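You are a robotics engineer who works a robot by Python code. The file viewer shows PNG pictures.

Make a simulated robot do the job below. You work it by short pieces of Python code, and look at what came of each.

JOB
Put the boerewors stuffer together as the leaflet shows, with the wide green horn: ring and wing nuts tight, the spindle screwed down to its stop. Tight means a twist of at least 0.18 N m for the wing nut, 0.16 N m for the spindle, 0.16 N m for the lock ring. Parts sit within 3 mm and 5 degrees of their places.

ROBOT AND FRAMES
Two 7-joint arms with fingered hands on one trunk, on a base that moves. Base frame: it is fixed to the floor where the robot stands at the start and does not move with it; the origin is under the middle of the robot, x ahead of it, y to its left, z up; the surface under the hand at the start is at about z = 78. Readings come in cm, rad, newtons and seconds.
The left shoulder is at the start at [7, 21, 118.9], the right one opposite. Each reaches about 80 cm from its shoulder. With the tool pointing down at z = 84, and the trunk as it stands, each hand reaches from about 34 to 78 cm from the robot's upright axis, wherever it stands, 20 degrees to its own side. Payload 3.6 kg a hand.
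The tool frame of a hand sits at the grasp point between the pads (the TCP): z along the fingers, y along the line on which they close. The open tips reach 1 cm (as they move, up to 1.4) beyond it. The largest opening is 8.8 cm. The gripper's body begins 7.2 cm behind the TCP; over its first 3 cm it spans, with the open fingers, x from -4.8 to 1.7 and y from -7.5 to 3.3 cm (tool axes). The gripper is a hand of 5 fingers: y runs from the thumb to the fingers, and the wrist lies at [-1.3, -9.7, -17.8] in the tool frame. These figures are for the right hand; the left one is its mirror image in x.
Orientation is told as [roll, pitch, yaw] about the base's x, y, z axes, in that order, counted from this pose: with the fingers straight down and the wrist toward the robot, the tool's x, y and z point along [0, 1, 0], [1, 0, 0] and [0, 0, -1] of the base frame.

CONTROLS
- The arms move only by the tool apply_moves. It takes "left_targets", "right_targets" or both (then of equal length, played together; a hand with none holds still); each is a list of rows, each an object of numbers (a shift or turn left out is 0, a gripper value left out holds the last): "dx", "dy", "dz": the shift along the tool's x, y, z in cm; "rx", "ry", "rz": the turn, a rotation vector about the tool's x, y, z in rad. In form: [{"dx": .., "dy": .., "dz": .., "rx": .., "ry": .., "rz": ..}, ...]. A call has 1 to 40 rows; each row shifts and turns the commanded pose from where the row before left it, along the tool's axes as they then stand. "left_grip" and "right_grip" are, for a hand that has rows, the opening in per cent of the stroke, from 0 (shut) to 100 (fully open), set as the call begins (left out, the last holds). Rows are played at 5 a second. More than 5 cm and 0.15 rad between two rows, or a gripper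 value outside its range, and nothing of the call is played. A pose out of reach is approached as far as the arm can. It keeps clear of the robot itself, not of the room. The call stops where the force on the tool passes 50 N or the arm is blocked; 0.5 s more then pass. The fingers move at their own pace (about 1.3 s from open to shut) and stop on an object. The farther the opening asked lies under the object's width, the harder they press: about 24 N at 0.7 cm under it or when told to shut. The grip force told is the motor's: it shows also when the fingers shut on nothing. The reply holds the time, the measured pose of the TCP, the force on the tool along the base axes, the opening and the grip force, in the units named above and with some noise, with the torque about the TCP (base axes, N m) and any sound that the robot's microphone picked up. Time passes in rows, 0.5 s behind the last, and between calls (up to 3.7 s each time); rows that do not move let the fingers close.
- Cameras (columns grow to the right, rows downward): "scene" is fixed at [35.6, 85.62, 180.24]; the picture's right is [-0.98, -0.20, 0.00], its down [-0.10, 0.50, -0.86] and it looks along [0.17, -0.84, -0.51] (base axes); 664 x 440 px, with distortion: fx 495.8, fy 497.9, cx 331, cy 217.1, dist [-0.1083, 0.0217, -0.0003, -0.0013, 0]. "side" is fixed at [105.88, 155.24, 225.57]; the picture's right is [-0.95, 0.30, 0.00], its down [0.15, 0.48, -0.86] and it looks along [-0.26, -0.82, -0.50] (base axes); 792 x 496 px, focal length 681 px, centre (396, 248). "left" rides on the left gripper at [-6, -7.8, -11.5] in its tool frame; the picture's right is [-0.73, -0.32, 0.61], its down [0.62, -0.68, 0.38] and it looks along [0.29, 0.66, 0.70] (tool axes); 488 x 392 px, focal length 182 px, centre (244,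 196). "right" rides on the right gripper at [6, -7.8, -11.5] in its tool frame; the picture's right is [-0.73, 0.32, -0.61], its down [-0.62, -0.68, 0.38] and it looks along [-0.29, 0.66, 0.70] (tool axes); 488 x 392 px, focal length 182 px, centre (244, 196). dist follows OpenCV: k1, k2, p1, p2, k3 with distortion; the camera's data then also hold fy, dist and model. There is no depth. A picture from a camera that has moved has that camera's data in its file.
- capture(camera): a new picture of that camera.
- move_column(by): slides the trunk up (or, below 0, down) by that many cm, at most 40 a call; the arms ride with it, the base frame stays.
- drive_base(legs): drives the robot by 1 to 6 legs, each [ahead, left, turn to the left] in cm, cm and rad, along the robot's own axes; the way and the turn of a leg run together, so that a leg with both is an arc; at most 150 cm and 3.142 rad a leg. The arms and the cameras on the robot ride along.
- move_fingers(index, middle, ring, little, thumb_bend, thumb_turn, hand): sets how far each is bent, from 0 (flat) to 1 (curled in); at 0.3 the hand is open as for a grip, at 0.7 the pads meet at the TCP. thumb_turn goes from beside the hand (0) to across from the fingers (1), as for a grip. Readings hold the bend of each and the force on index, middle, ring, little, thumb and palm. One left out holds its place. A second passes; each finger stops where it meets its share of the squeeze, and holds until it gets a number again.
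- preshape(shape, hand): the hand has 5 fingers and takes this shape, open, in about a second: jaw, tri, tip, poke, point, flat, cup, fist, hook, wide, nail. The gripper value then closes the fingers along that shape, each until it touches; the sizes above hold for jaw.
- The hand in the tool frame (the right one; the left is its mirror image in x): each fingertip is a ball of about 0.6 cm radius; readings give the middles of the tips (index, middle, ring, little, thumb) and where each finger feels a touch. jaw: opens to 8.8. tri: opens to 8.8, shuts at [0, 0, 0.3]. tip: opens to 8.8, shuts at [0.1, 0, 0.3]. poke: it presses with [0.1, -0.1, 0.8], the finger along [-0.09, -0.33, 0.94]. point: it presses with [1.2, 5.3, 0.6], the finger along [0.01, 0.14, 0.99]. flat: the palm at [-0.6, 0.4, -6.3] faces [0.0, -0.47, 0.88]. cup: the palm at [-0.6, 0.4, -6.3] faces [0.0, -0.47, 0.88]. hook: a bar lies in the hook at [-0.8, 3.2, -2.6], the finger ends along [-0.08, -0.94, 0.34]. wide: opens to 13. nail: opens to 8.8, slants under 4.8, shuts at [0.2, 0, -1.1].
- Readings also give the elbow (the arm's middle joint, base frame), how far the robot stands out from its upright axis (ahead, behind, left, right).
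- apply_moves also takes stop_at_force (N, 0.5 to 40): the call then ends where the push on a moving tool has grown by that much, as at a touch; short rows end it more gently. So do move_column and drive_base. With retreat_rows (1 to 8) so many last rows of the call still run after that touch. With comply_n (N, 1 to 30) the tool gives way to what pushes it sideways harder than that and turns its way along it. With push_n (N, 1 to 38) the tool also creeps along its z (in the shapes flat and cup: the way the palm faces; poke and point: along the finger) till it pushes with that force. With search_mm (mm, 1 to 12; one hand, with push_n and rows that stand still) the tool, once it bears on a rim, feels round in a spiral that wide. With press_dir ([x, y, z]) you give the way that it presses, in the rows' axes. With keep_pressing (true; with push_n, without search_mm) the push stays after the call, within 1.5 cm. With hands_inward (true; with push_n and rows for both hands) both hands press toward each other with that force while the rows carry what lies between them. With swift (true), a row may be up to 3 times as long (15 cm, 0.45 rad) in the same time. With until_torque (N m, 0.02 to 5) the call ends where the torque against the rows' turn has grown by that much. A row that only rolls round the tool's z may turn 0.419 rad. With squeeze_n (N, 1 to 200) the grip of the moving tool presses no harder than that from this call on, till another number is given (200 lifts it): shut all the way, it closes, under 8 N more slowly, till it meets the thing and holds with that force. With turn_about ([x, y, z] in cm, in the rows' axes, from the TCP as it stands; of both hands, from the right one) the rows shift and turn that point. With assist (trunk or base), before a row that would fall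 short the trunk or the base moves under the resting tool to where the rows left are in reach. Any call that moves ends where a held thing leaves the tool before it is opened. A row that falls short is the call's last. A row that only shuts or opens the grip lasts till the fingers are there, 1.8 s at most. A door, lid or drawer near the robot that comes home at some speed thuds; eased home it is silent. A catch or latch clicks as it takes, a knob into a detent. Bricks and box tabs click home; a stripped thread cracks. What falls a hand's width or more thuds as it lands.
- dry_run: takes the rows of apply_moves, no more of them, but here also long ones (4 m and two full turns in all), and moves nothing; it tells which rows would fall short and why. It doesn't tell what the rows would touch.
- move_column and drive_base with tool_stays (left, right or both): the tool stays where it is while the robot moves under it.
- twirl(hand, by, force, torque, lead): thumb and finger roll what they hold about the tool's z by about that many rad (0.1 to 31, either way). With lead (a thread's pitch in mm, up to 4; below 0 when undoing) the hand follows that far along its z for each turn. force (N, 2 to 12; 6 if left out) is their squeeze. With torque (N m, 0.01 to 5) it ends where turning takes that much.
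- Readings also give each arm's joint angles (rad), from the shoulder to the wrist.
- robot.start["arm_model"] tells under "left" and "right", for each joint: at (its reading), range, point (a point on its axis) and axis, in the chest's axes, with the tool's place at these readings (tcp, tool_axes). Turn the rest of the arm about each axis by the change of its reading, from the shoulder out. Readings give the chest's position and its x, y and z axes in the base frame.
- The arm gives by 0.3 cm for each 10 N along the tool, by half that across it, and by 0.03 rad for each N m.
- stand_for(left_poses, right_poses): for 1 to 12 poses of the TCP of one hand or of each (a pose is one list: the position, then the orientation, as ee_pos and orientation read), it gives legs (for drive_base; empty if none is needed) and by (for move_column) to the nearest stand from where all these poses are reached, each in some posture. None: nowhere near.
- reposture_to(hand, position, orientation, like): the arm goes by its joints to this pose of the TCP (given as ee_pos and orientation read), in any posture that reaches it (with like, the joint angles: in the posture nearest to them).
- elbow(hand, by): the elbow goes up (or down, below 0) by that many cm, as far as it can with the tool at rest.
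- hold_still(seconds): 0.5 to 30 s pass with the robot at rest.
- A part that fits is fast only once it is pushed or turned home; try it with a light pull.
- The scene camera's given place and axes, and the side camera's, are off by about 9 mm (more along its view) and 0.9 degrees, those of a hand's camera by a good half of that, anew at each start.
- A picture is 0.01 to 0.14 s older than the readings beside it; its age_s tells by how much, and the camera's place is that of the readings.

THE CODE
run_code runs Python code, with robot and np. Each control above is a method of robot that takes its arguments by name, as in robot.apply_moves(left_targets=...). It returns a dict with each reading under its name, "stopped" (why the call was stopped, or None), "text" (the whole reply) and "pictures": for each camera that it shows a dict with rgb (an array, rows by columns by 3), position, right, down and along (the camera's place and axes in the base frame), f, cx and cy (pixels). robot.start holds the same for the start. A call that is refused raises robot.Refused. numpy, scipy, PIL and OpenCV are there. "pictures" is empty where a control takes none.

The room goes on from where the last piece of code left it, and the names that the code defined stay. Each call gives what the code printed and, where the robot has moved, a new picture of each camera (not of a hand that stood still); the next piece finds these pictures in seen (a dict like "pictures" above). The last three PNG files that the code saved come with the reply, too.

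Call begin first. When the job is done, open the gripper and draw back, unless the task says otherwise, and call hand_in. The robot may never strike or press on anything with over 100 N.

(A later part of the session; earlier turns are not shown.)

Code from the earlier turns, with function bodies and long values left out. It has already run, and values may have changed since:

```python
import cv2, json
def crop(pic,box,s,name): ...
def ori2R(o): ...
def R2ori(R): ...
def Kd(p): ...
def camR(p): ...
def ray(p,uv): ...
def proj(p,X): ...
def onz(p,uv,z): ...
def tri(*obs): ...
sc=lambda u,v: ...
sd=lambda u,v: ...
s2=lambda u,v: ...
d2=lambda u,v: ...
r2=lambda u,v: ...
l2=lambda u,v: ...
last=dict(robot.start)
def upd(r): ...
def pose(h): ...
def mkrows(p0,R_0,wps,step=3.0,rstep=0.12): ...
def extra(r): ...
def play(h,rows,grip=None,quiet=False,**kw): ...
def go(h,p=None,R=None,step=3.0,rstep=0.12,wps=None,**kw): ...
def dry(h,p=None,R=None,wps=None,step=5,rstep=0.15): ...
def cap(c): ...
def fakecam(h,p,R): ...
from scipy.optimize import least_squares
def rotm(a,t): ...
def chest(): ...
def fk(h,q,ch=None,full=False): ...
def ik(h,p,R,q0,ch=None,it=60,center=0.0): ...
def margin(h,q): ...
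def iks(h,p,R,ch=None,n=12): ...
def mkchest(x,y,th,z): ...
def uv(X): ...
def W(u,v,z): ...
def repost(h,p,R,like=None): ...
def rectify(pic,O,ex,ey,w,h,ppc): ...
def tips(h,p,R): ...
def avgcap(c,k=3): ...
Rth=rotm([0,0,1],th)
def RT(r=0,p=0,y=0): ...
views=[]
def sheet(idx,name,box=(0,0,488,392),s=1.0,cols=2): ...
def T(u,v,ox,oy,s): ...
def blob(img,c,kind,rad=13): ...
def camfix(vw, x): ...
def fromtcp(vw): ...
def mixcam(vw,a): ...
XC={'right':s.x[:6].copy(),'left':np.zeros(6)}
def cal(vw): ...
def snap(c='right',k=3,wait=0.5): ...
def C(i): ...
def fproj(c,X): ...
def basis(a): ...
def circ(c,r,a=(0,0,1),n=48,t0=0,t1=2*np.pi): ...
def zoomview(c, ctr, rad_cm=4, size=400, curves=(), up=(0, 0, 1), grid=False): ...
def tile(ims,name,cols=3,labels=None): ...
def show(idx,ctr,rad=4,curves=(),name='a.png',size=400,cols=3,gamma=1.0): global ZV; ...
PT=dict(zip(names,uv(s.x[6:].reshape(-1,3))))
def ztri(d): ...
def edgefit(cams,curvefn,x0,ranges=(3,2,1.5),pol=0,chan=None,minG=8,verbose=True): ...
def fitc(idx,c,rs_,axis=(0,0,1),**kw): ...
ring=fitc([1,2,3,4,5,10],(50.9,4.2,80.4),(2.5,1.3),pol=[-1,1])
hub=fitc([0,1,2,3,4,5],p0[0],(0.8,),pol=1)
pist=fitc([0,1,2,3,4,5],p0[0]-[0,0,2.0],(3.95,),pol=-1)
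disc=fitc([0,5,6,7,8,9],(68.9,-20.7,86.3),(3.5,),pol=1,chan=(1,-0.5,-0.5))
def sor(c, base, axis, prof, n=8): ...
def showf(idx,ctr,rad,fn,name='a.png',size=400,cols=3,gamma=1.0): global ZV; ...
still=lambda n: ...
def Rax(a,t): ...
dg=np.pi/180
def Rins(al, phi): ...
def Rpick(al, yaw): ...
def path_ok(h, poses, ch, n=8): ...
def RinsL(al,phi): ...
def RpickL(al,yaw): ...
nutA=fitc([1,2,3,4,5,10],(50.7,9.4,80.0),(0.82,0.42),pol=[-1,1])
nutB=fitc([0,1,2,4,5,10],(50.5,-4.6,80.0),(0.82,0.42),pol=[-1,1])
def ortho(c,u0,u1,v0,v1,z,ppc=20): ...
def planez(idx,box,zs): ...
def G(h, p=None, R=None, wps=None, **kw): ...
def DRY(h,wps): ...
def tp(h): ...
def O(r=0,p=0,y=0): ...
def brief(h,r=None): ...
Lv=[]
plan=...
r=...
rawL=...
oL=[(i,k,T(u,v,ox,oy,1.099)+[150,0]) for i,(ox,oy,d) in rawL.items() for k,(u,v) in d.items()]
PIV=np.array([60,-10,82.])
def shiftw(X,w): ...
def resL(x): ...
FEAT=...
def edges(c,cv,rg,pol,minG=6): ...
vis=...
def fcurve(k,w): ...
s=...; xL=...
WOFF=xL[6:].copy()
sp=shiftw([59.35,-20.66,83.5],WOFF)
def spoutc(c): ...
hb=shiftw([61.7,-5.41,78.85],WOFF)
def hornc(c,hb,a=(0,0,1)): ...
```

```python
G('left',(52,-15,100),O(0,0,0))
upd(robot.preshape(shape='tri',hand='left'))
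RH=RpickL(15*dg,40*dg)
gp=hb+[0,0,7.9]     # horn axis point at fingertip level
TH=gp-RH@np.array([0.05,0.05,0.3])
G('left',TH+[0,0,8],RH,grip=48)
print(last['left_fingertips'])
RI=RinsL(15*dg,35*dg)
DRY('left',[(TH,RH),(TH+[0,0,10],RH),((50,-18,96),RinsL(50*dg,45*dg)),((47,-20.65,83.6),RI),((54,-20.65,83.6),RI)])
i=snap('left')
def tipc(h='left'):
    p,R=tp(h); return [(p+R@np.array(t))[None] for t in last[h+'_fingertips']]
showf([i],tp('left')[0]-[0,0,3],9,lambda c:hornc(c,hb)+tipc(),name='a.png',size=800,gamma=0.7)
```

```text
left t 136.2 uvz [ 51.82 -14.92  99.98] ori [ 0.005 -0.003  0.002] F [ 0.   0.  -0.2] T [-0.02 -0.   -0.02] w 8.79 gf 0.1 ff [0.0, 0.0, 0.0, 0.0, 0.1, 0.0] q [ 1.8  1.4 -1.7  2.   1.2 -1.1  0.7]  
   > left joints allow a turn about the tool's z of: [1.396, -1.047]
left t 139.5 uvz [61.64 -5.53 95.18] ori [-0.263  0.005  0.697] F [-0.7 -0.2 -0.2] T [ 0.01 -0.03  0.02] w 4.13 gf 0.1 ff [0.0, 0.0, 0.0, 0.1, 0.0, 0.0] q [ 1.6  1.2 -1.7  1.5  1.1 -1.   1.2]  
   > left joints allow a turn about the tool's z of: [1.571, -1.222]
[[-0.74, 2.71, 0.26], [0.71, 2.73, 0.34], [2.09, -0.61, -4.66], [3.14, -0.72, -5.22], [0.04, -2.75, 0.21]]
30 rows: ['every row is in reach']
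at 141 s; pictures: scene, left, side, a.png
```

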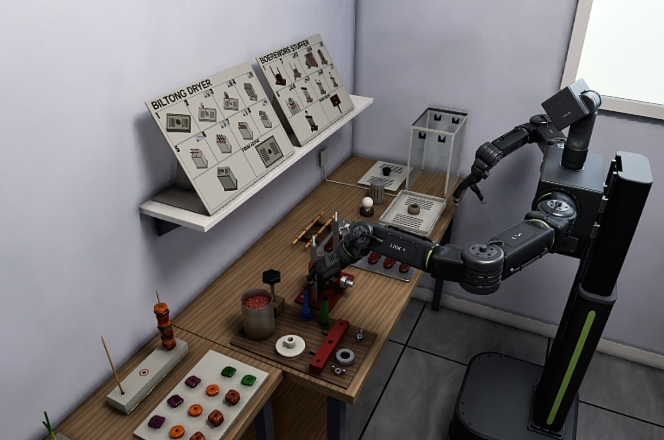

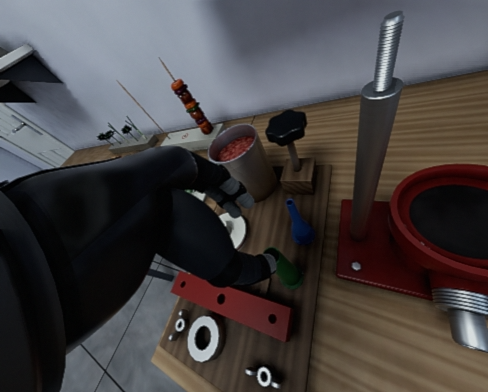

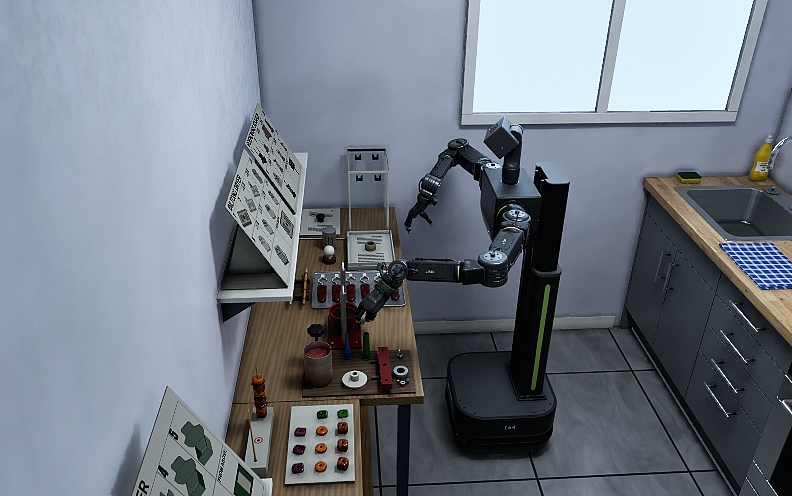

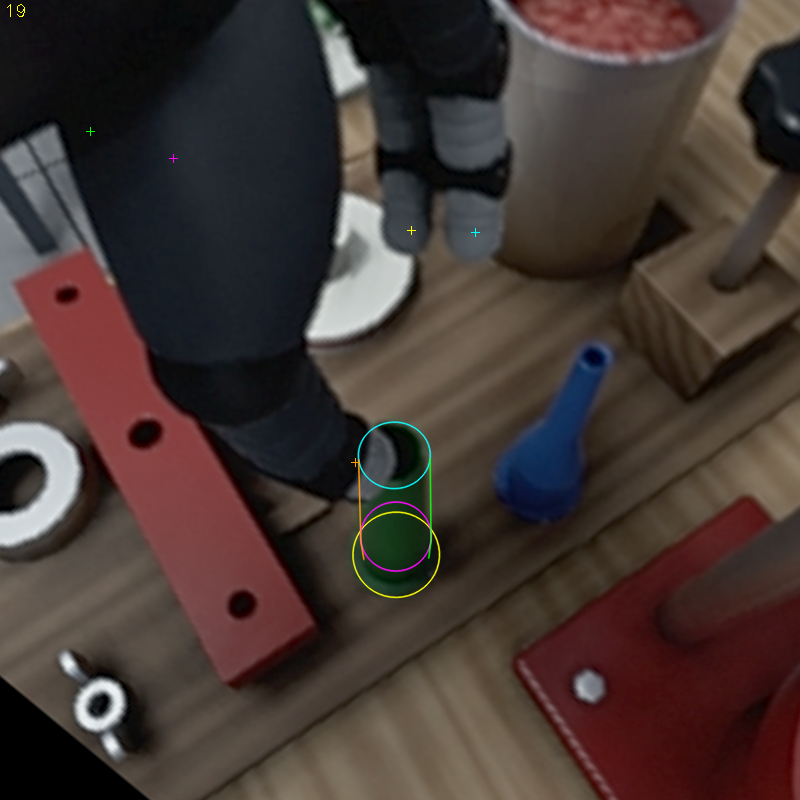

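```python
G('left',TH+[0,0,3],RH,step=2)
G('left',TH,RH,step=0.8,stop_at_force=3)
i=snap('left'); brief('left')
showf([i],tp('left')[0]-[0,0,3],7,lambda c:hornc(c,hb)+tipc(),name='a.png',size=700,gamma=0.7)
print((gp-tp('left')[0])@tp('left')[1])
```

```text
left t 144.1 uvz [61.56 -5.52 90.04] ori [-0.261  0.003  0.697] F [ 0.1 -0.6  0. ] T [-0.03 -0.05  0.01] w 4.13 gf 0.0 ff [0.0, 0.0, 0.0, 0.0, 0.0, 0.0] q [ 1.5  1.2 -1.7  1.4  1.  -0.8  1.3]  
   > left joints allow a turn about the tool's z of: [0.524, -1.396]
left t 145.9 uvz [61.44 -5.33 87.06] ori [-0.261  0.003  0.697] F [ 0.8 -0.2 -0.4] T [ 0.04 -0.01  0.02] w 4.13 gf 0.1 ff [0.0, 0.1, 0.1, 0.1, 0.0, 0.0] q [ 1.4  1.2 -1.7  1.4  1.  -0.8  1.3]  
   > left joints allow a turn about the tool's z of: [0.349, -1.396]
left t 146.5 uvz [61.43 -5.33 87.06] ori [-0.261  0.003  0.697] F [ 0.8  0.9 -0.5] T [-0.02 -0.04  0.02] w 4.13 gf 0.1 ff [0.1, 0.0, 0.0, 0.0, 0.1, 0.0] q [ 1.4  1.2 -1.7  1.4  1.  -0.8  1.3]  
[-0.062  0.044  0.264]
at 147 s; pictures: scene, left, side, a.png
```

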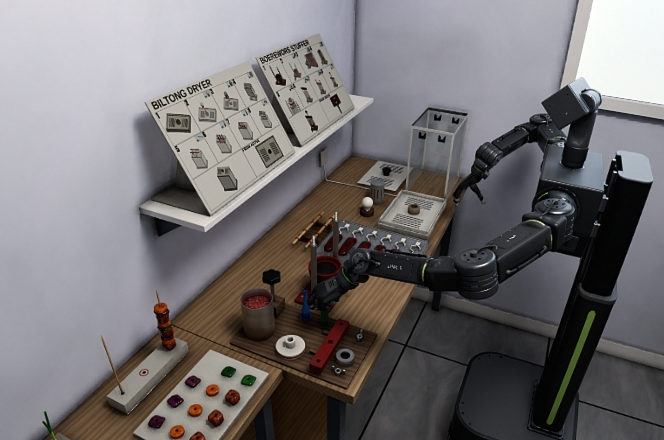

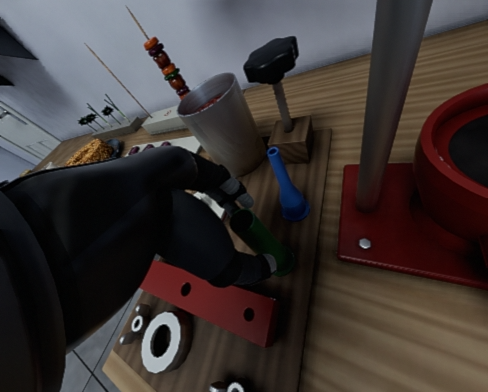

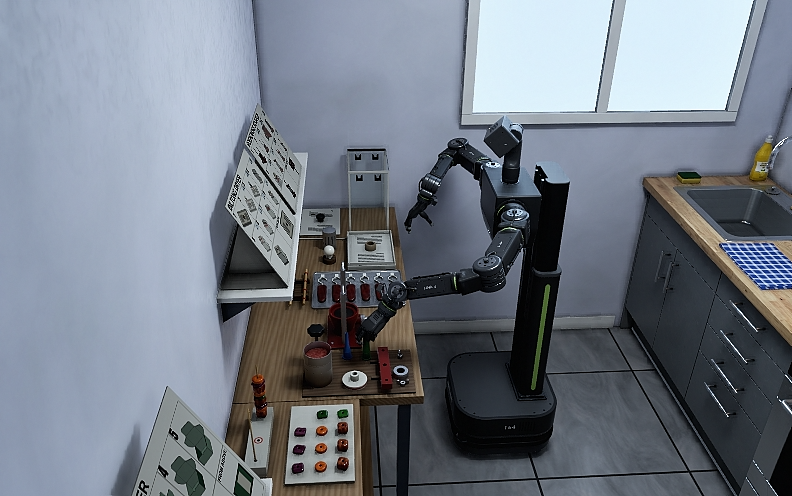

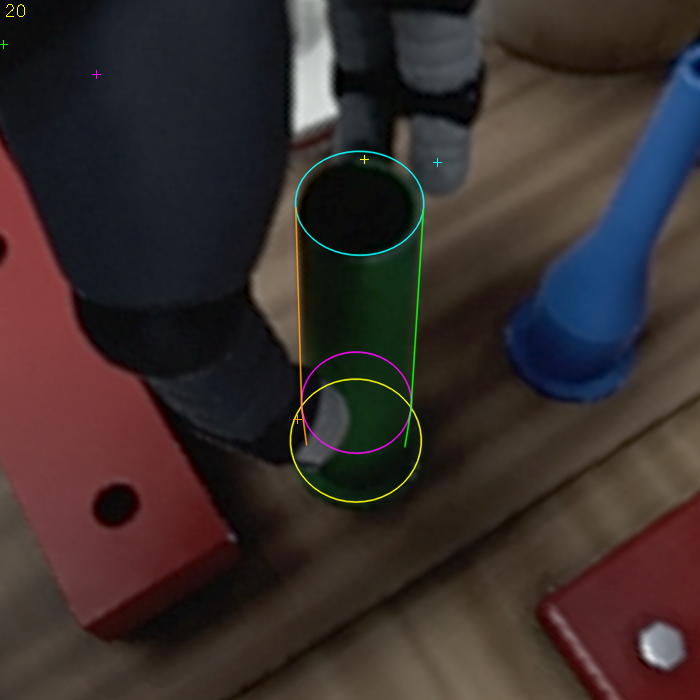

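```python
play('left',still(3),grip=29)
play('left',still(8),grip=0,squeeze_n=7)
print(last['left_fingertips'])
r=play('left',still(5),grip=0,squeeze_n=16)
print(r['text'])
i=snap('left',5)
showf([i],tp('left')[0]-[0,0,3],7,lambda c:hornc(c,hb)+tipc(),name='a.png',size=700,gamma=0.55)
```

```text
left t 150.8 uvz [61.43 -5.33 87.06] ori [-0.261  0.003  0.697] F [ 0.1 -0.2  0.6] T [ 0.03 -0.01  0.02] w 2.4 gf 0.0 ff [0.1, 0.0, 0.0, 0.0, 0.0, 0.0] q [ 1.4  1.2 -1.7  1.4  1.  -0.8  1.3]  
   > left joints allow a turn about the tool's z of: [0.349, -1.396]
left t 153.4 uvz [61.43 -5.33 87.06] ori [-0.261  0.003  0.697] F [-0.6  0.3  0.5] T [ 0.02 -0.04  0.  ] w 1.33 gf 6.9 ff [4.2, 3.3, 0.0, 0.0, 7.3, 0.1] q [ 1.4  1.2 -1.7  1.4  1.  -0.8  1.3]  
   > left joints allow a turn about the tool's z of: [0.349, -1.396]
[[-0.8, 1.44, 0.4], [0.68, 1.38, 0.28], [2.13, -0.47, -5.4], [3.07, -0.67, -5.77], [0.06, -1.32, 0.29]]
left t 154.6 uvz [61.42 -5.32 87.06] ori [-0.261  0.003  0.697] F [-0.4  0.5  0.4] T [0.02 0.   0.03] w 1.24 gf 16.2 ff [8.6, 7.6, 0.1, 0.0, 16.0, 0.0] q [ 1.4  1.2 -1.7  1.4  1.  -0.8  1.3]  
   > left joints allow a turn about the tool's z of: [0.349, -1.396]
clock: 154.6
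left_ee_pos: [58.51, -19.42, 87.06]
left_orientation: [-0.261, 0.003, 0.463]
left_force: [-0.3, 0.6, 0.4]
left_mean force: [0.18, 0.09, 0.11]
left_wrist_torque: [0.02, 0.0, 0.03]
left_grip_width: 1.24
left_grasp_force: 16.2
left_shape: tri
left_bend: [0.63, 0.63, 1.0, 1.0, 0.65, 1.0]
left_finger forces: [8.6, 7.6, 0.1, 0.0, 16.0, 0.0]
left_fingertips: [[-0.69, 1.26, 0.31], [0.77, 1.35, 0.31], [2.04, -0.42, -5.52], [3.12, -0.5, -5.93], [-0.01, -1.18, 0.31]]
left_touch: [[-0.58, 0.98, 0.35], [0.5, 1.14, 0.62], -, -, [0.01, -0.83, 0.23]]
left_joint angles: [1.429, 1.176, -1.716, 1.412, 1.011, -0.773, 1.325]
left_elbow: [21.17, -8.17, 112.21]
right_ee_pos: [17.34, -82.27, 89.99]
right_orientation: [0.004, 0.303, -0.234]
right_force: [-0.8, 0.6, -0.2]
right_mean force: [0.15, -0.18, -0.01]
right_wrist_torque: [-0.03, -0.01, -0.01]
right_grip_width: 7.96
right_grasp_force: 0.1
right_shape: jaw
right_bend: [0.32, 0.3, 0.3, 0.29, 0.34, 0.97]
right_finger forces: [0.1, 0.1, 0.0, 0.0, 0.0, 0.0]
right_fingertips: [[0.47, 4.84, 0.12], [-0.91, 5.02, 0.29], [-2.38, 5.05, 0.0], [-3.54, 4.88, -1.62], [-0.03, -4.92, 0.06]]
right_joint angles: [1.576, 1.377, -1.787, 2.485, 1.084, -1.299, 1.187]
right_elbow: [-7.23, -102.78, 114.27]
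left joints allow a turn about the tool's z of: [0.349, -1.396]
trunk travel left (down, up): [-68.0, 26.0]
robot x, y, heading: [-10.88, -50.01, -0.232]
stands out: [63.8, 26.7, 54.5, 57.0]
chest position: [-10.7, -50.08, 114.73]
chest axes: [[0.9726, -0.2323, -0.0022], [0.2323, 0.9726, -0.0003], [0.0022, -0.0002, 1.0]]
at 156 s; pictures: scene, left, side, a.png
```

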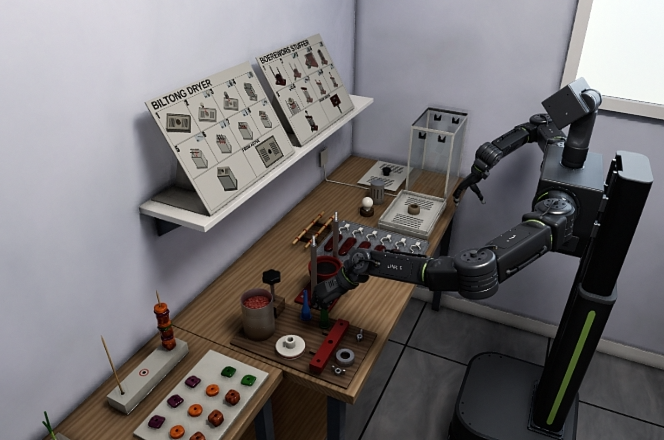

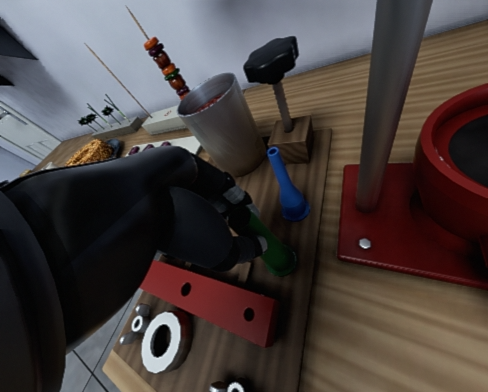

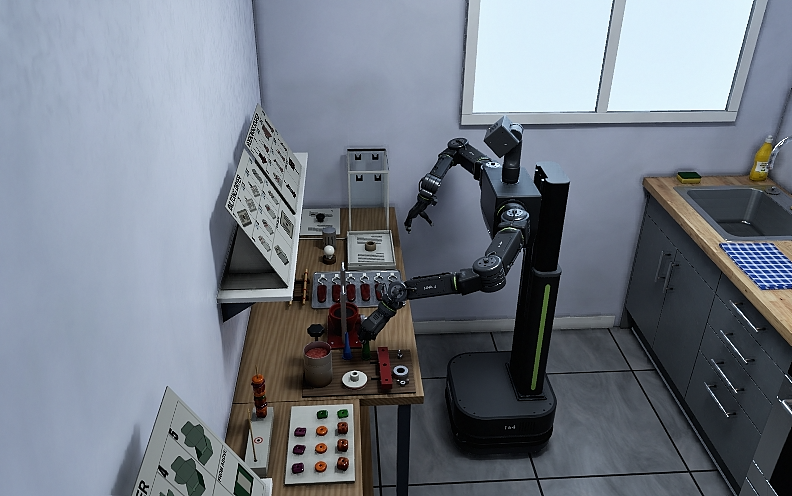

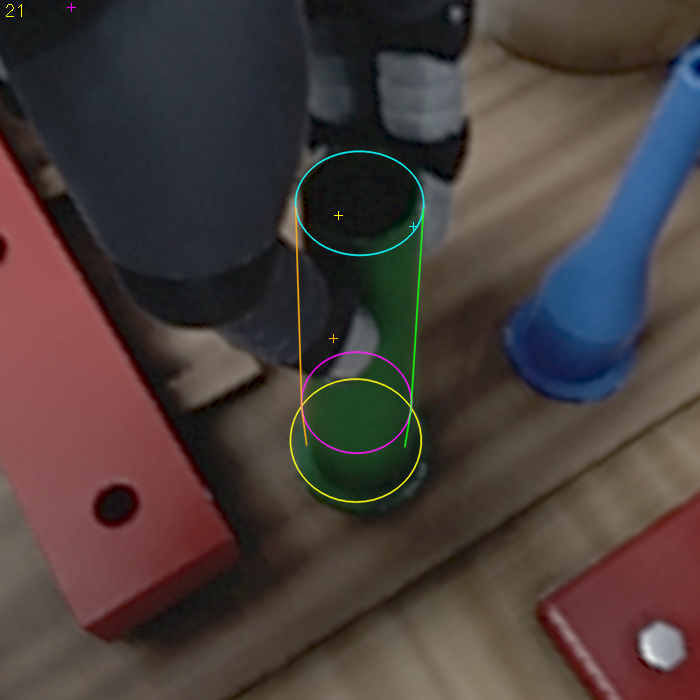

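```python
p0,R0_=tp('left')
G('left',p0+[0,0,3],None,step=0.8)
G('left',p0+[0,0,11],None,step=2)
i=snap('left')
G('left',wps=[((54,-14,100),RinsL(70*dg,60*dg)),((49,-18,97),RinsL(45*dg,45*dg)),((47,-20.65,92),RI)],step=2,rstep=0.1)
j=snap('left',5)
def intool(p_t,h='left',v=None):
    p,R=(tp(h) if v is None else (Rth.T@views[v]['tp'],Rth.T@views[v]['tR'])); return p+R@np.array(p_t)
HF=R0_.T@(hb-p0); HA=R0_.T@np.array([0,0,1.]); print(HF,HA)
p,R=tp('left')
showf([j],p+R@(HF+4*HA),7,lambda c:hornc(c,p+R@HF,R@HA),name='a.png',size=700,gamma=0.6)
```

```text
left t 159.8 uvz [61.34 -5.1  90.08] ori [-0.261  0.003  0.697] F [-0.2  0.6  0. ] T [-0.05 -0.02  0.02] w 1.25 gf 15.7 ff [8.1, 8.0, 0.1, 0.0, 15.5, 0.1] q [ 1.5  1.2 -1.7  1.4  1.  -0.8  1.3]  
   > left joints allow a turn about the tool's z of: [0.524, -1.396]
left t 161.3 uvz [61.45 -5.51 98.04] ori [-0.261  0.003  0.697] F [ 0.4  0.5 -0.5] T [-0.02  0.04 -0.01] w 1.25 gf 15.9 ff [8.1, 8.6, 0.0, 0.0, 15.6, 0.0] q [ 1.7  1.2 -1.7  1.5  1.1 -1.   1.2]  
   > left joints allow a turn about the tool's z of: [1.571, -1.222]
left t 171.3 uvz [ 47.07 -20.67  91.79] ori [ 1.312  0.613 -1.566] F [ 0.7 -0.2 -0.9] T [-0.01  0.01  0.01] w 1.25 gf 15.7 ff [8.0, 8.9, 0.0, 0.1, 14.9, 0.1] q [ 1.9  1.7 -2.3  2.3  0.3 -0.3 -1. ]  
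   > left joints allow a turn about the tool's z of: [1.222, 0.0]
[1.977 0.068 7.897] [-0.258 -0.003 -0.966]
at 173 s; pictures: scene, left, side, a.png
```

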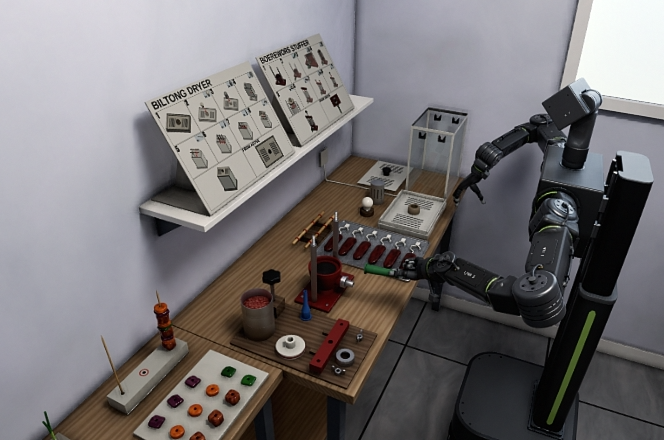

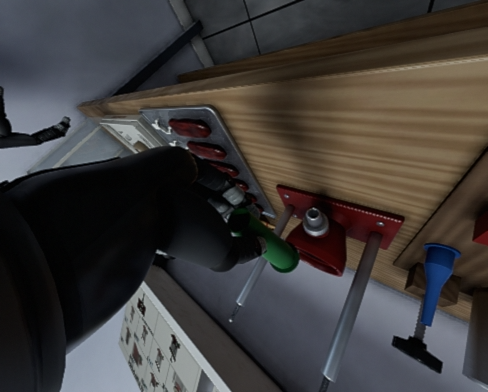

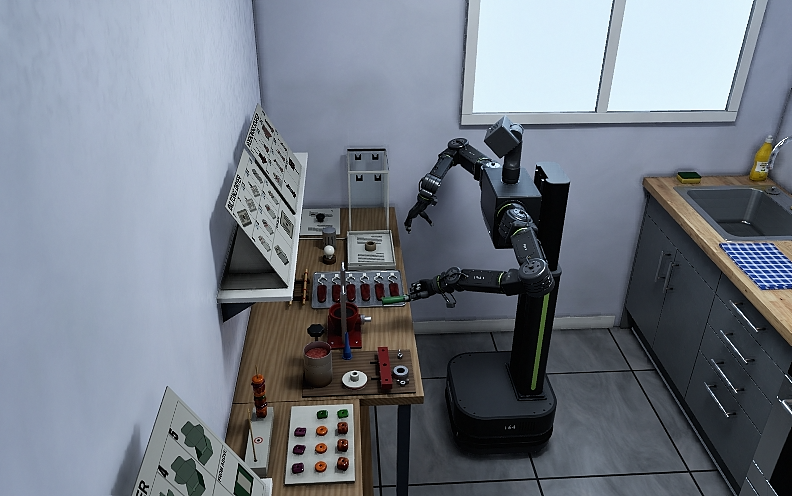

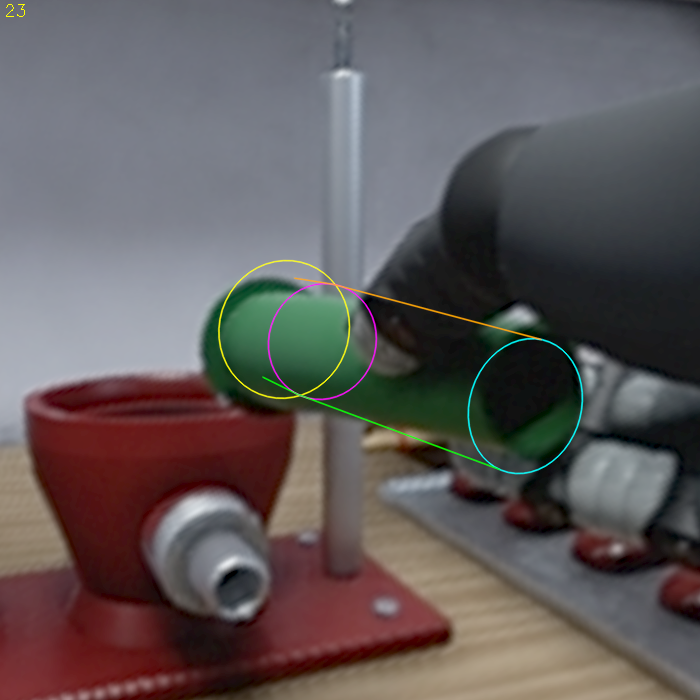

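```python
upd(robot.preshape(shape='fist',hand='right'))
wp=[((38,-60,98),O(0,0.1,0.2)),((50,-42,98),O(0,0,0.43)),((58,-35,96),O(0,0,0.43))]
DRY('right',wp)
G('right',wps=wp)
a=snap('right',4); b=snap('left',4,0)
p,R=tp('left')
showf([a,b],p+R@(HF+4*HA),7,lambda c:hornc(c,p+R@HF,R@HA),name='a.png',size=600,gamma=0.7)
showf([a,b],sp+[2,0,0],3.5,spoutc,name='b.png')
```

```text
12 rows: ['right hand would fall short: row 1, 2 (row 1: joint 4 at its end (1 is at the shoulder); short by 1.1 cm and 0.017 rad; another posture of the arm reaches the last pose; with assist the robot looks for a place from which the rows are in reach)']
right t 177.8 uvz [ 36.38 -73.01  91.45] ori [0.009 0.266 0.039] F [-1.2 -0.3 -0.1] T [-0.02  0.03  0.  ] w 0.0 gf 0.0 ff [0.0, 0.1, 0.0, 0.1, 0.0, 0.1] q [ 1.6  1.3 -1.7  2.5  1.1 -1.3  1.3]  
   > right hand out of reach, approached as far as the arm can: row 2 (row 2: joint 4 at its end (1 is at the shoulder); short by 1.8 cm and 0.035 rad)
   > right joints allow a turn about the tool's z of: [0.0, -2.443]
at 178 s; pictures: scene, right, side, a.png, b.png
```

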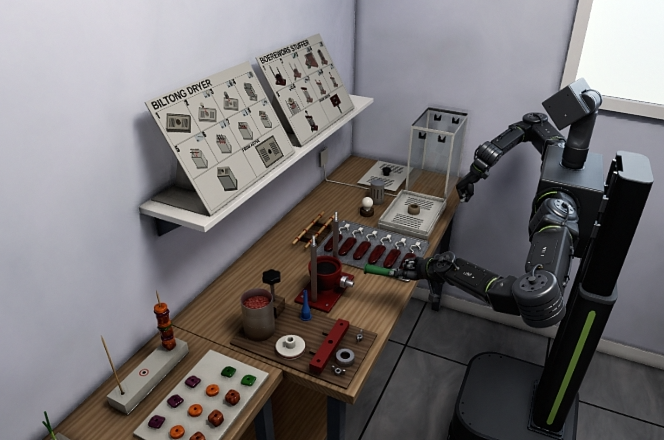

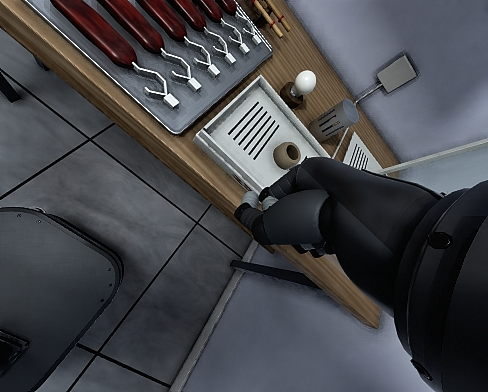

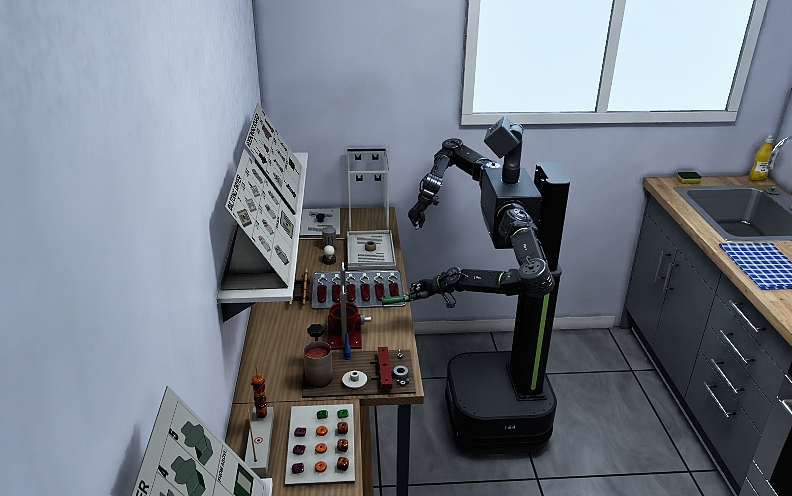

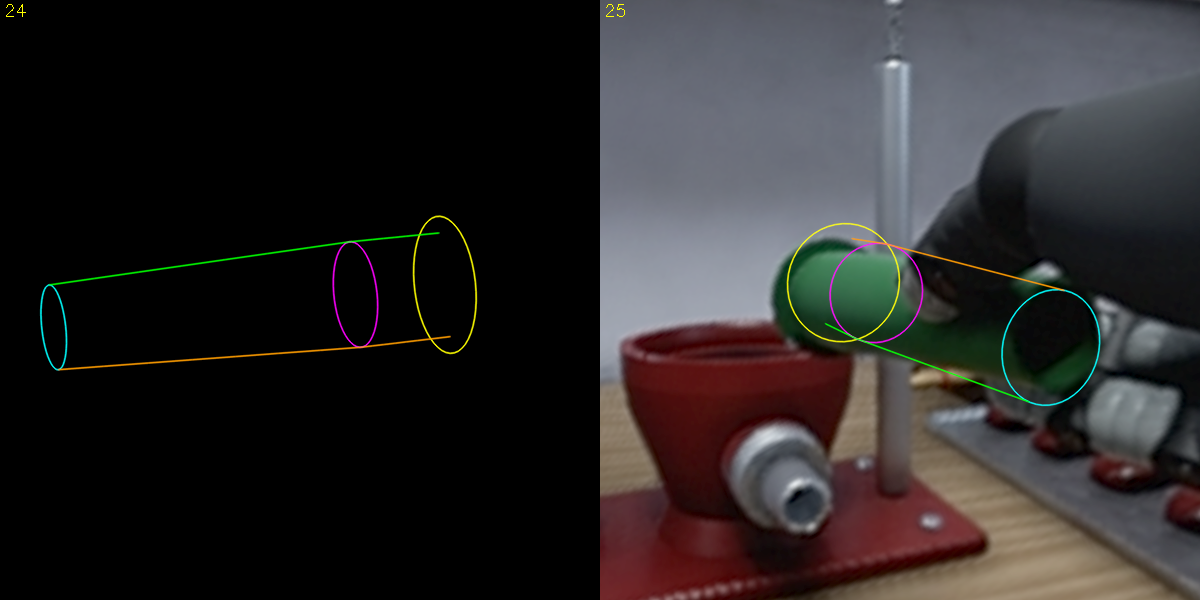

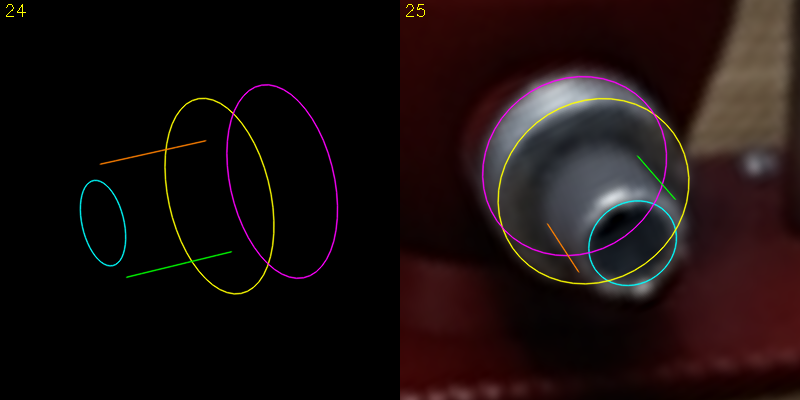

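```python
wp=[((44,-66,93),O(0,0.25,0.05)),((52,-48,96),O(0,0.1,0.3)),((58,-35,96),O(0,0,0.43))]
r=DRY('right',wp)
if 'every row' in r['text']:
    G('right',wps=wp)
    a=snap('right',4); b=snap('left',4,0)
    p,R=tp('left')
    showf([a,b],p+R@(HF+4*HA),7,lambda c:hornc(c,p+R@HF,R@HA),name='a.png',size=600,gamma=0.7)
    showf([a,b],sp+[2,0,0],3.5,spoutc,name='b.png')
```

```text
10 rows: ['every row is in reach']
right t 182.2 uvz [ 57.95 -34.56  95.96] ori [-0.006  0.002  0.433] F [-0.8  0.3 -0.4] T [-0.02  0.01  0.  ] w 0.0 gf 0.1 ff [0.0, 0.0, 0.1, 0.0, 0.0, 0.0] q [ 1.6 -0.1 -1.7  1.2  1.1 -1.1  1. ]  
   > right joints allow a turn about the tool's z of: [0.698, -1.222]
at 183 s; pictures: scene, right, side, a.png, b.png
```

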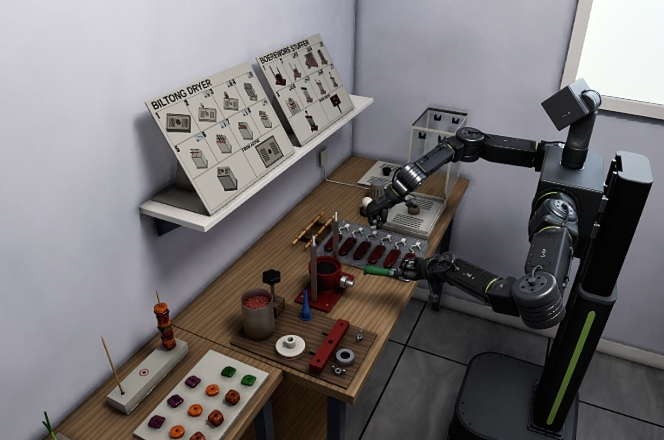

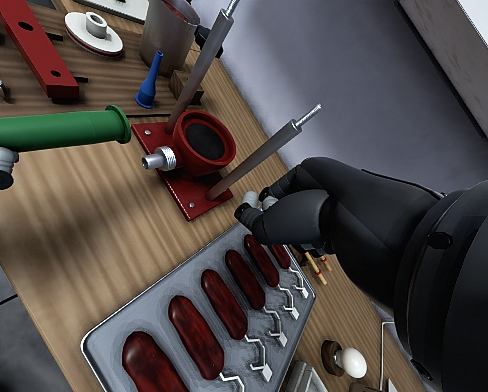

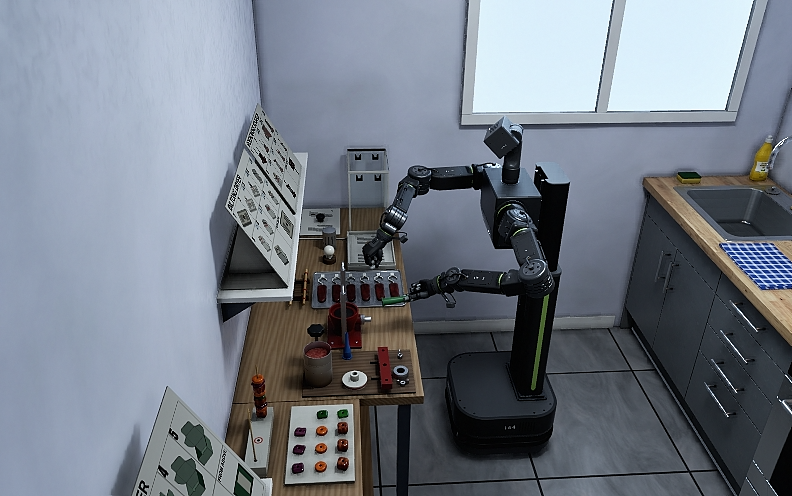

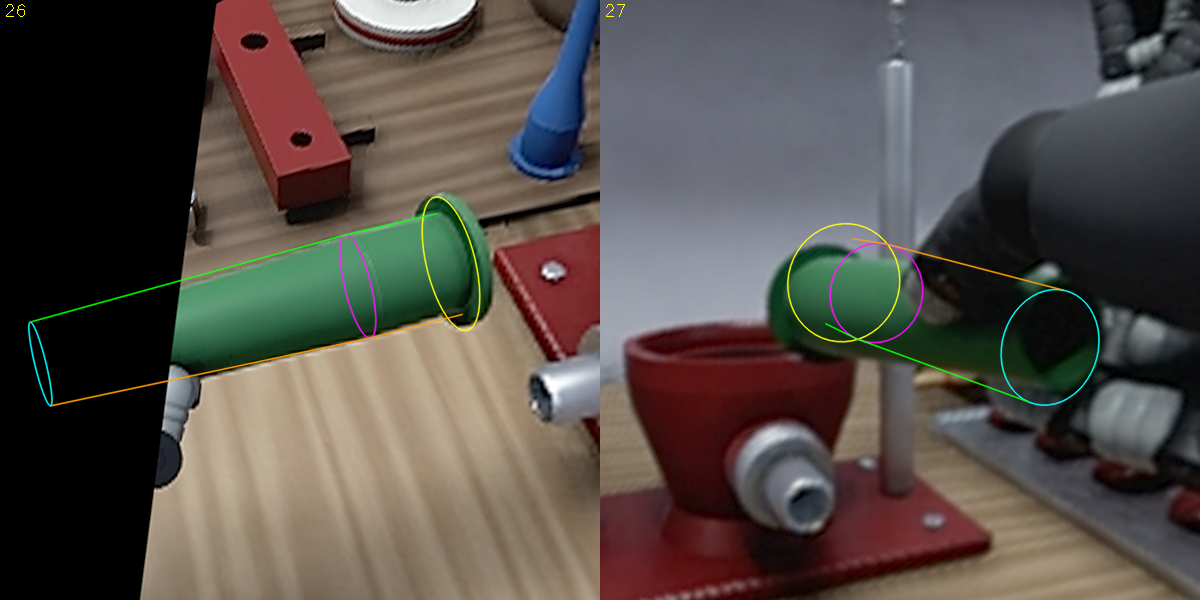

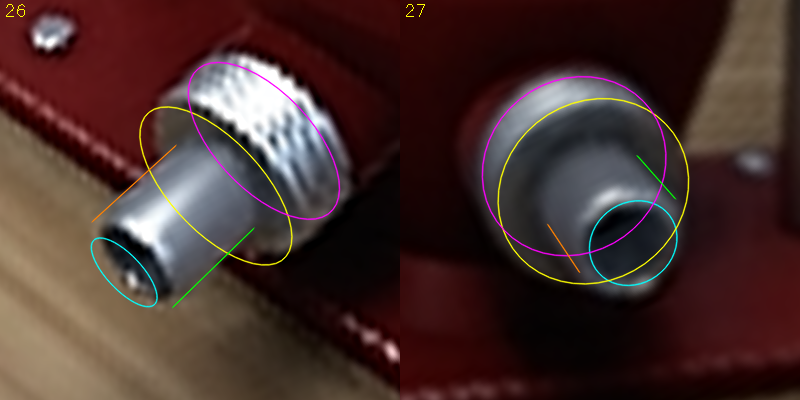

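```python
def green(img):
    f=img.astype('f4'); return np.clip((f[...,1]-np.maximum(f[...,0],f[...,2]))/(f.mean(2)+25),0,0.22)*400
def withimg(c,im): q=dict(c); q['rgb']=im[...,None] if im.ndim==2 else im; return q
def dirv(a,b): v=np.array([1,a,b]); return v/np.linalg.norm(v)
def horncurves(x,c):
    d=dirv(x[3],x[4]); base=x[:3]
    fl=circ(base-0.125*d,1.68,d,n=40)
    return [fl]+sor(c,base,-d,[(0.9,1.25),(2.6,1.25),(7.0,1.07)],n=10)
def fithorn(cams,x0,ranges=(5,3,2)):
    x=np.array(x0,float); gi=[green(c['rgb']) for c in cams]
    for rg in ranges:
        data=[]
        for ci,c in enumerate(cams):
            cvs=horncurves(x,c); axp=fproj(c,x[:3]-np.linspace(0,8,40)[:,None]*dirv(x[3],x[4]))
            for k,cv in enumerate(cvs):
                p=fproj(c,cv); t=np.gradient(p,axis=0); t/=np.linalg.norm(t,axis=1)[:,None]+1e-9; nn=np.c_[t[:,1],-t[:,0]]
                ref=p.mean(0) if k==0 else axp[np.linalg.norm(p[:,None]-axp[None],axis=2).argmin(1)]
                nn*=np.sign(((p-ref)*nn).sum())
                ss=np.arange(-rg-1,rg+1.01,0.25); Gd=(p[:,None,:]+ss[None,:,None]*nn[:,None,:]).astype('f4')
                prof=cv2.remap(cv2.GaussianBlur(gi[ci],(0,0),0.6),Gd[...,0],Gd[...,1],cv2.INTER_LINEAR)
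                g=prof[:,:-8]-prof[:,8:]; sm=ss[4:-4]; j=g.argmax(1)
                ok=(g.max(1)>30)&(j>0)&(j<len(sm)-1)&(p[:,0]>3)&(p[:,0]<484)&(p[:,1]>3)&(p[:,1]<388)
                data.append((ci,k,ok,p+sm[j][:,None]*nn,nn))
        def rs(x):
            cvs=[horncurves(x,c) for c in cams]
            return np.concatenate([((fproj(cams[ci],cvs[ci][k])-e)*nn).sum(1)[ok] for ci,k,ok,e,nn in data])
        s=least_squares(rs,x,loss='cauchy',f_scale=0.6); x=s.x
    print('horn',x.round(3),'n',len(s.fun),'mad',np.median(np.abs(s.fun)).round(2)); return x
def spoutfix(c,sp_,verbose=True):
    # shift the camera across its line of sight so that the spout model meets the picture
    f=c['rgb'].astype('f4'); steel=np.clip((f[...,2]+4)/(f[...,0]+8),0.3,0.95)*200
    d=sp_+[1.5,0,0]-c['position']; e1,e2,_=basis(d)
    def cv_(x,cm):
        s_=sp_+x[0]*e1+x[1]*e2
        return sor(cm,s_,(1,0,0),[(0.3,1.0),(1.2,1.0)],n=8)+sor(cm,s_,(1,0,0),[(2.45,1.75),(3.6,1.75)],n=8)+[circ(s_+[3.7,0,0],1.75,(1,0,0),n=30),circ(s_+[2.37,0,0],1.75,(1,0,0),n=30),circ(s_+[0.12,0,0],0.95,(1,0,0),n=24)]
    x=edgefit([withimg(c,steel)],cv_,[0,0],ranges=(3,2,1.5),minG=25,verbose=verbose)
    q=dict(c); q['position']=c['position']-x[0]*e1-x[1]*e2; return q
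play('left',still(3),grip=0,squeeze_n=24)
G('left',(47.5,-21.1,86),RI,step=1.5)
def look2(k=2):
    a=snap('right',k); b=snap('left',k,0); return [spoutfix(C(a),sp),spoutfix(C(b),sp)]
cs=look2()
p,R=tp('left'); f0=p+R@HF+[0,0.6,-0.5]
xh=fithorn(cs,np.r_[f0,0.07,-0.06])
showf(cs,xh[:3]+[-0.5,0,-1],8,lambda c:hornc(c,xh[:3],-dirv(*xh[3:]))+spoutc(c),name='a.png',size=700,gamma=0.7)
```

```text
left t 184.2 uvz [ 47.23 -20.56  91.87] ori [ 1.313  0.611 -1.567] F [-0.4 -0.2  0. ] T [0.01 0.02 0.02] w 1.11 gf 24.2 ff [11.2, 9.0, 0.1, 0.0, 22.2, 0.0] q [ 1.9  1.7 -2.4  2.3  0.4 -0.4 -1. ]  
   > left joints allow a turn about the tool's z of: [1.396, -0.175]
left t 185.5 uvz [ 47.4  -21.26  86.06] ori [ 1.314  0.611 -1.565] F [ 1.   0.7 -0.7] T [ 0.02  0.04 -0.03] w 1.11 gf 23.9 ff [12.2, 9.2, 0.0, 0.0, 22.1, 0.0] q [ 1.8  1.5 -2.5  2.2 -0.4 -0.4 -0.3]  
   > left joints allow a turn about the tool's z of: [0.0, 0.0]
  fit [-0.223  0.189] n 81 mad px 0.25
  fit [0.172 0.001] n 45 mad px 0.32
horn [ 55.473 -20.513  85.222   0.119  -0.108] n 123 mad 0.43
at 186 s; pictures: scene, left, side, a.png
```

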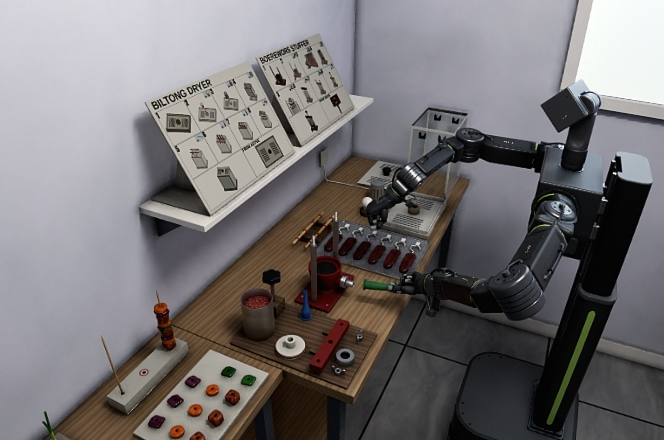

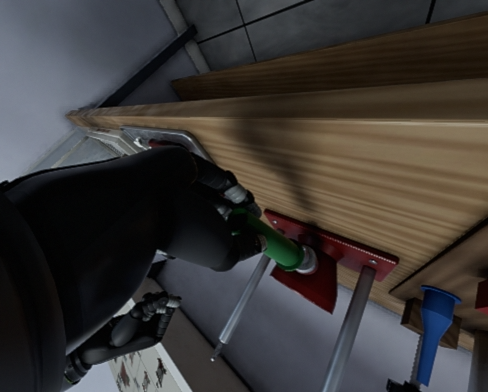

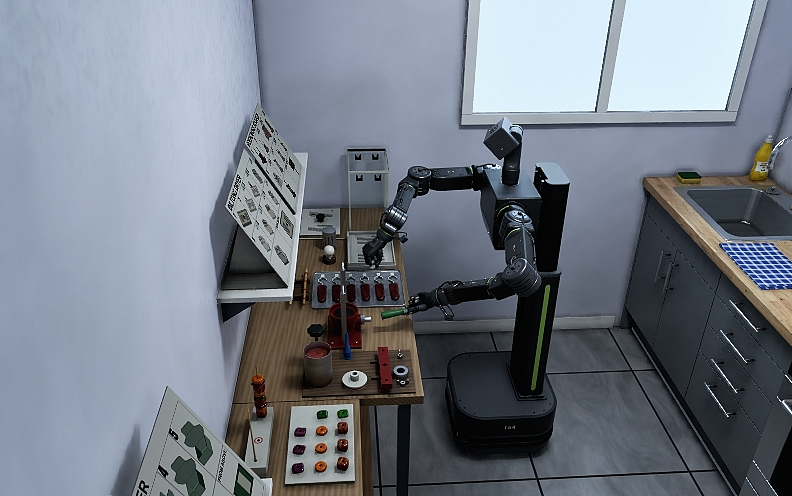

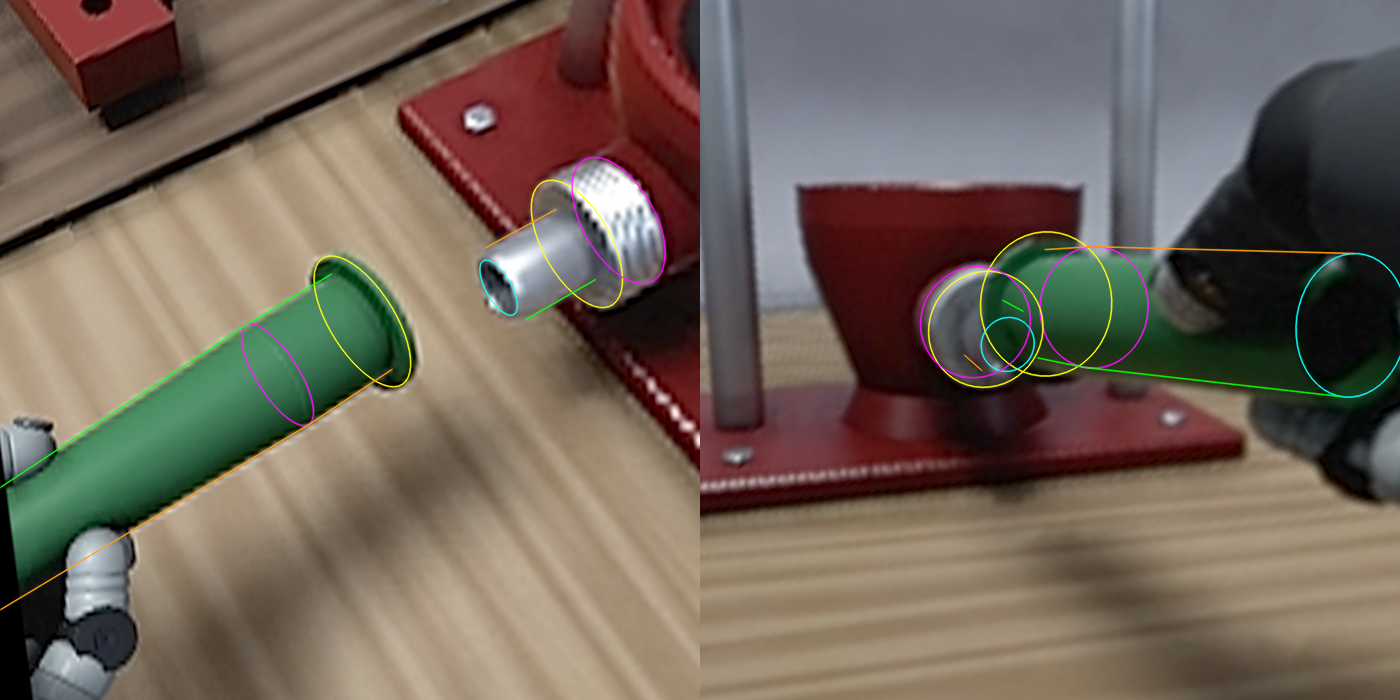

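```python
def alignR(d,t):
    ax=np.cross(d,t); s_=np.linalg.norm(ax); return np.eye(3) if s_<1e-9 else Rax(ax,np.arctan2(s_,d@t))
def place(h,pt,d,pt_t,d_t,Rextra=np.eye(3)):
    p,R=tp(h); Q=Rextra@alignR(np.array(d,float),np.array(d_t,float)); return np.array(pt_t)+Q@(p-pt),Q@R
def horn_in_tool(xh):
    p,R=tp('left'); return R.T@(xh[:3]-p),R.T@dirv(*xh[3:])
def horn_pred():
    p,R=tp('left'); d=R@HD; return np.r_[p+R@HB,d[1]/d[0],d[2]/d[0]]
xh[2]-=0.1
HB,HD=horn_in_tool(xh); print(HB,HD)
pt,Rt=place('left',xh[:3],dirv(*xh[3:]),sp+[-1.8,0,0.0],(1,0,0)); print(pt,R2ori(Rt))
r=DRY('left',[(pt,Rt),(pt+[4.5,0,0],Rt)])
if 'every row' in r['text']:
    G('left',pt,Rt,step=0.7,rstep=0.04,stop_at_force=4)
    a=snap('right',3); b=snap('left',3,0); cs=[spoutfix(C(a),sp),C(b)]
    xh=fithorn(cs,horn_pred()); print(horn_in_tool(xh))
    showf(cs,xh[:3]+[-0.5,0,-1],7,lambda c:hornc(c,xh[:3],-dirv(*xh[3:]))+spoutc(c),name='a.png',size=700,gamma=0.7)
```

```text
[ 0.914 -0.092  8.069] [ 0.105 -0.031  0.994]
[ 49.237 -20.478  83.609] [ 1.444  0.613 -1.609]
3 rows: ['every row is in reach']
left t 187.9 uvz [ 49.32 -20.29  83.57] ori [ 1.443  0.618 -1.611] F [-0.3  0.8 -0.2] T [-0.01 -0.01  0.01] w 1.14 gf 24.3 ff [13.9, 16.3, 0.0, 0.0, 22.6, 0.0] q [ 1.5  1.4 -2.3  2.1 -1.2 -0.3  0.4]  
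   > left joints allow a turn about the tool's z of: [0.0, 0.0]
  fit [-0.222  0.192] n 80 mad px 0.27
horn [ 57.515 -20.227  83.491   0.044  -0.037] n 125 mad 0.26
(array([ 0.769, -0.273,  8.169]), array([ 0.049, -0.048,  0.998]))
at 188 s; pictures: scene, left, side, a.png
```

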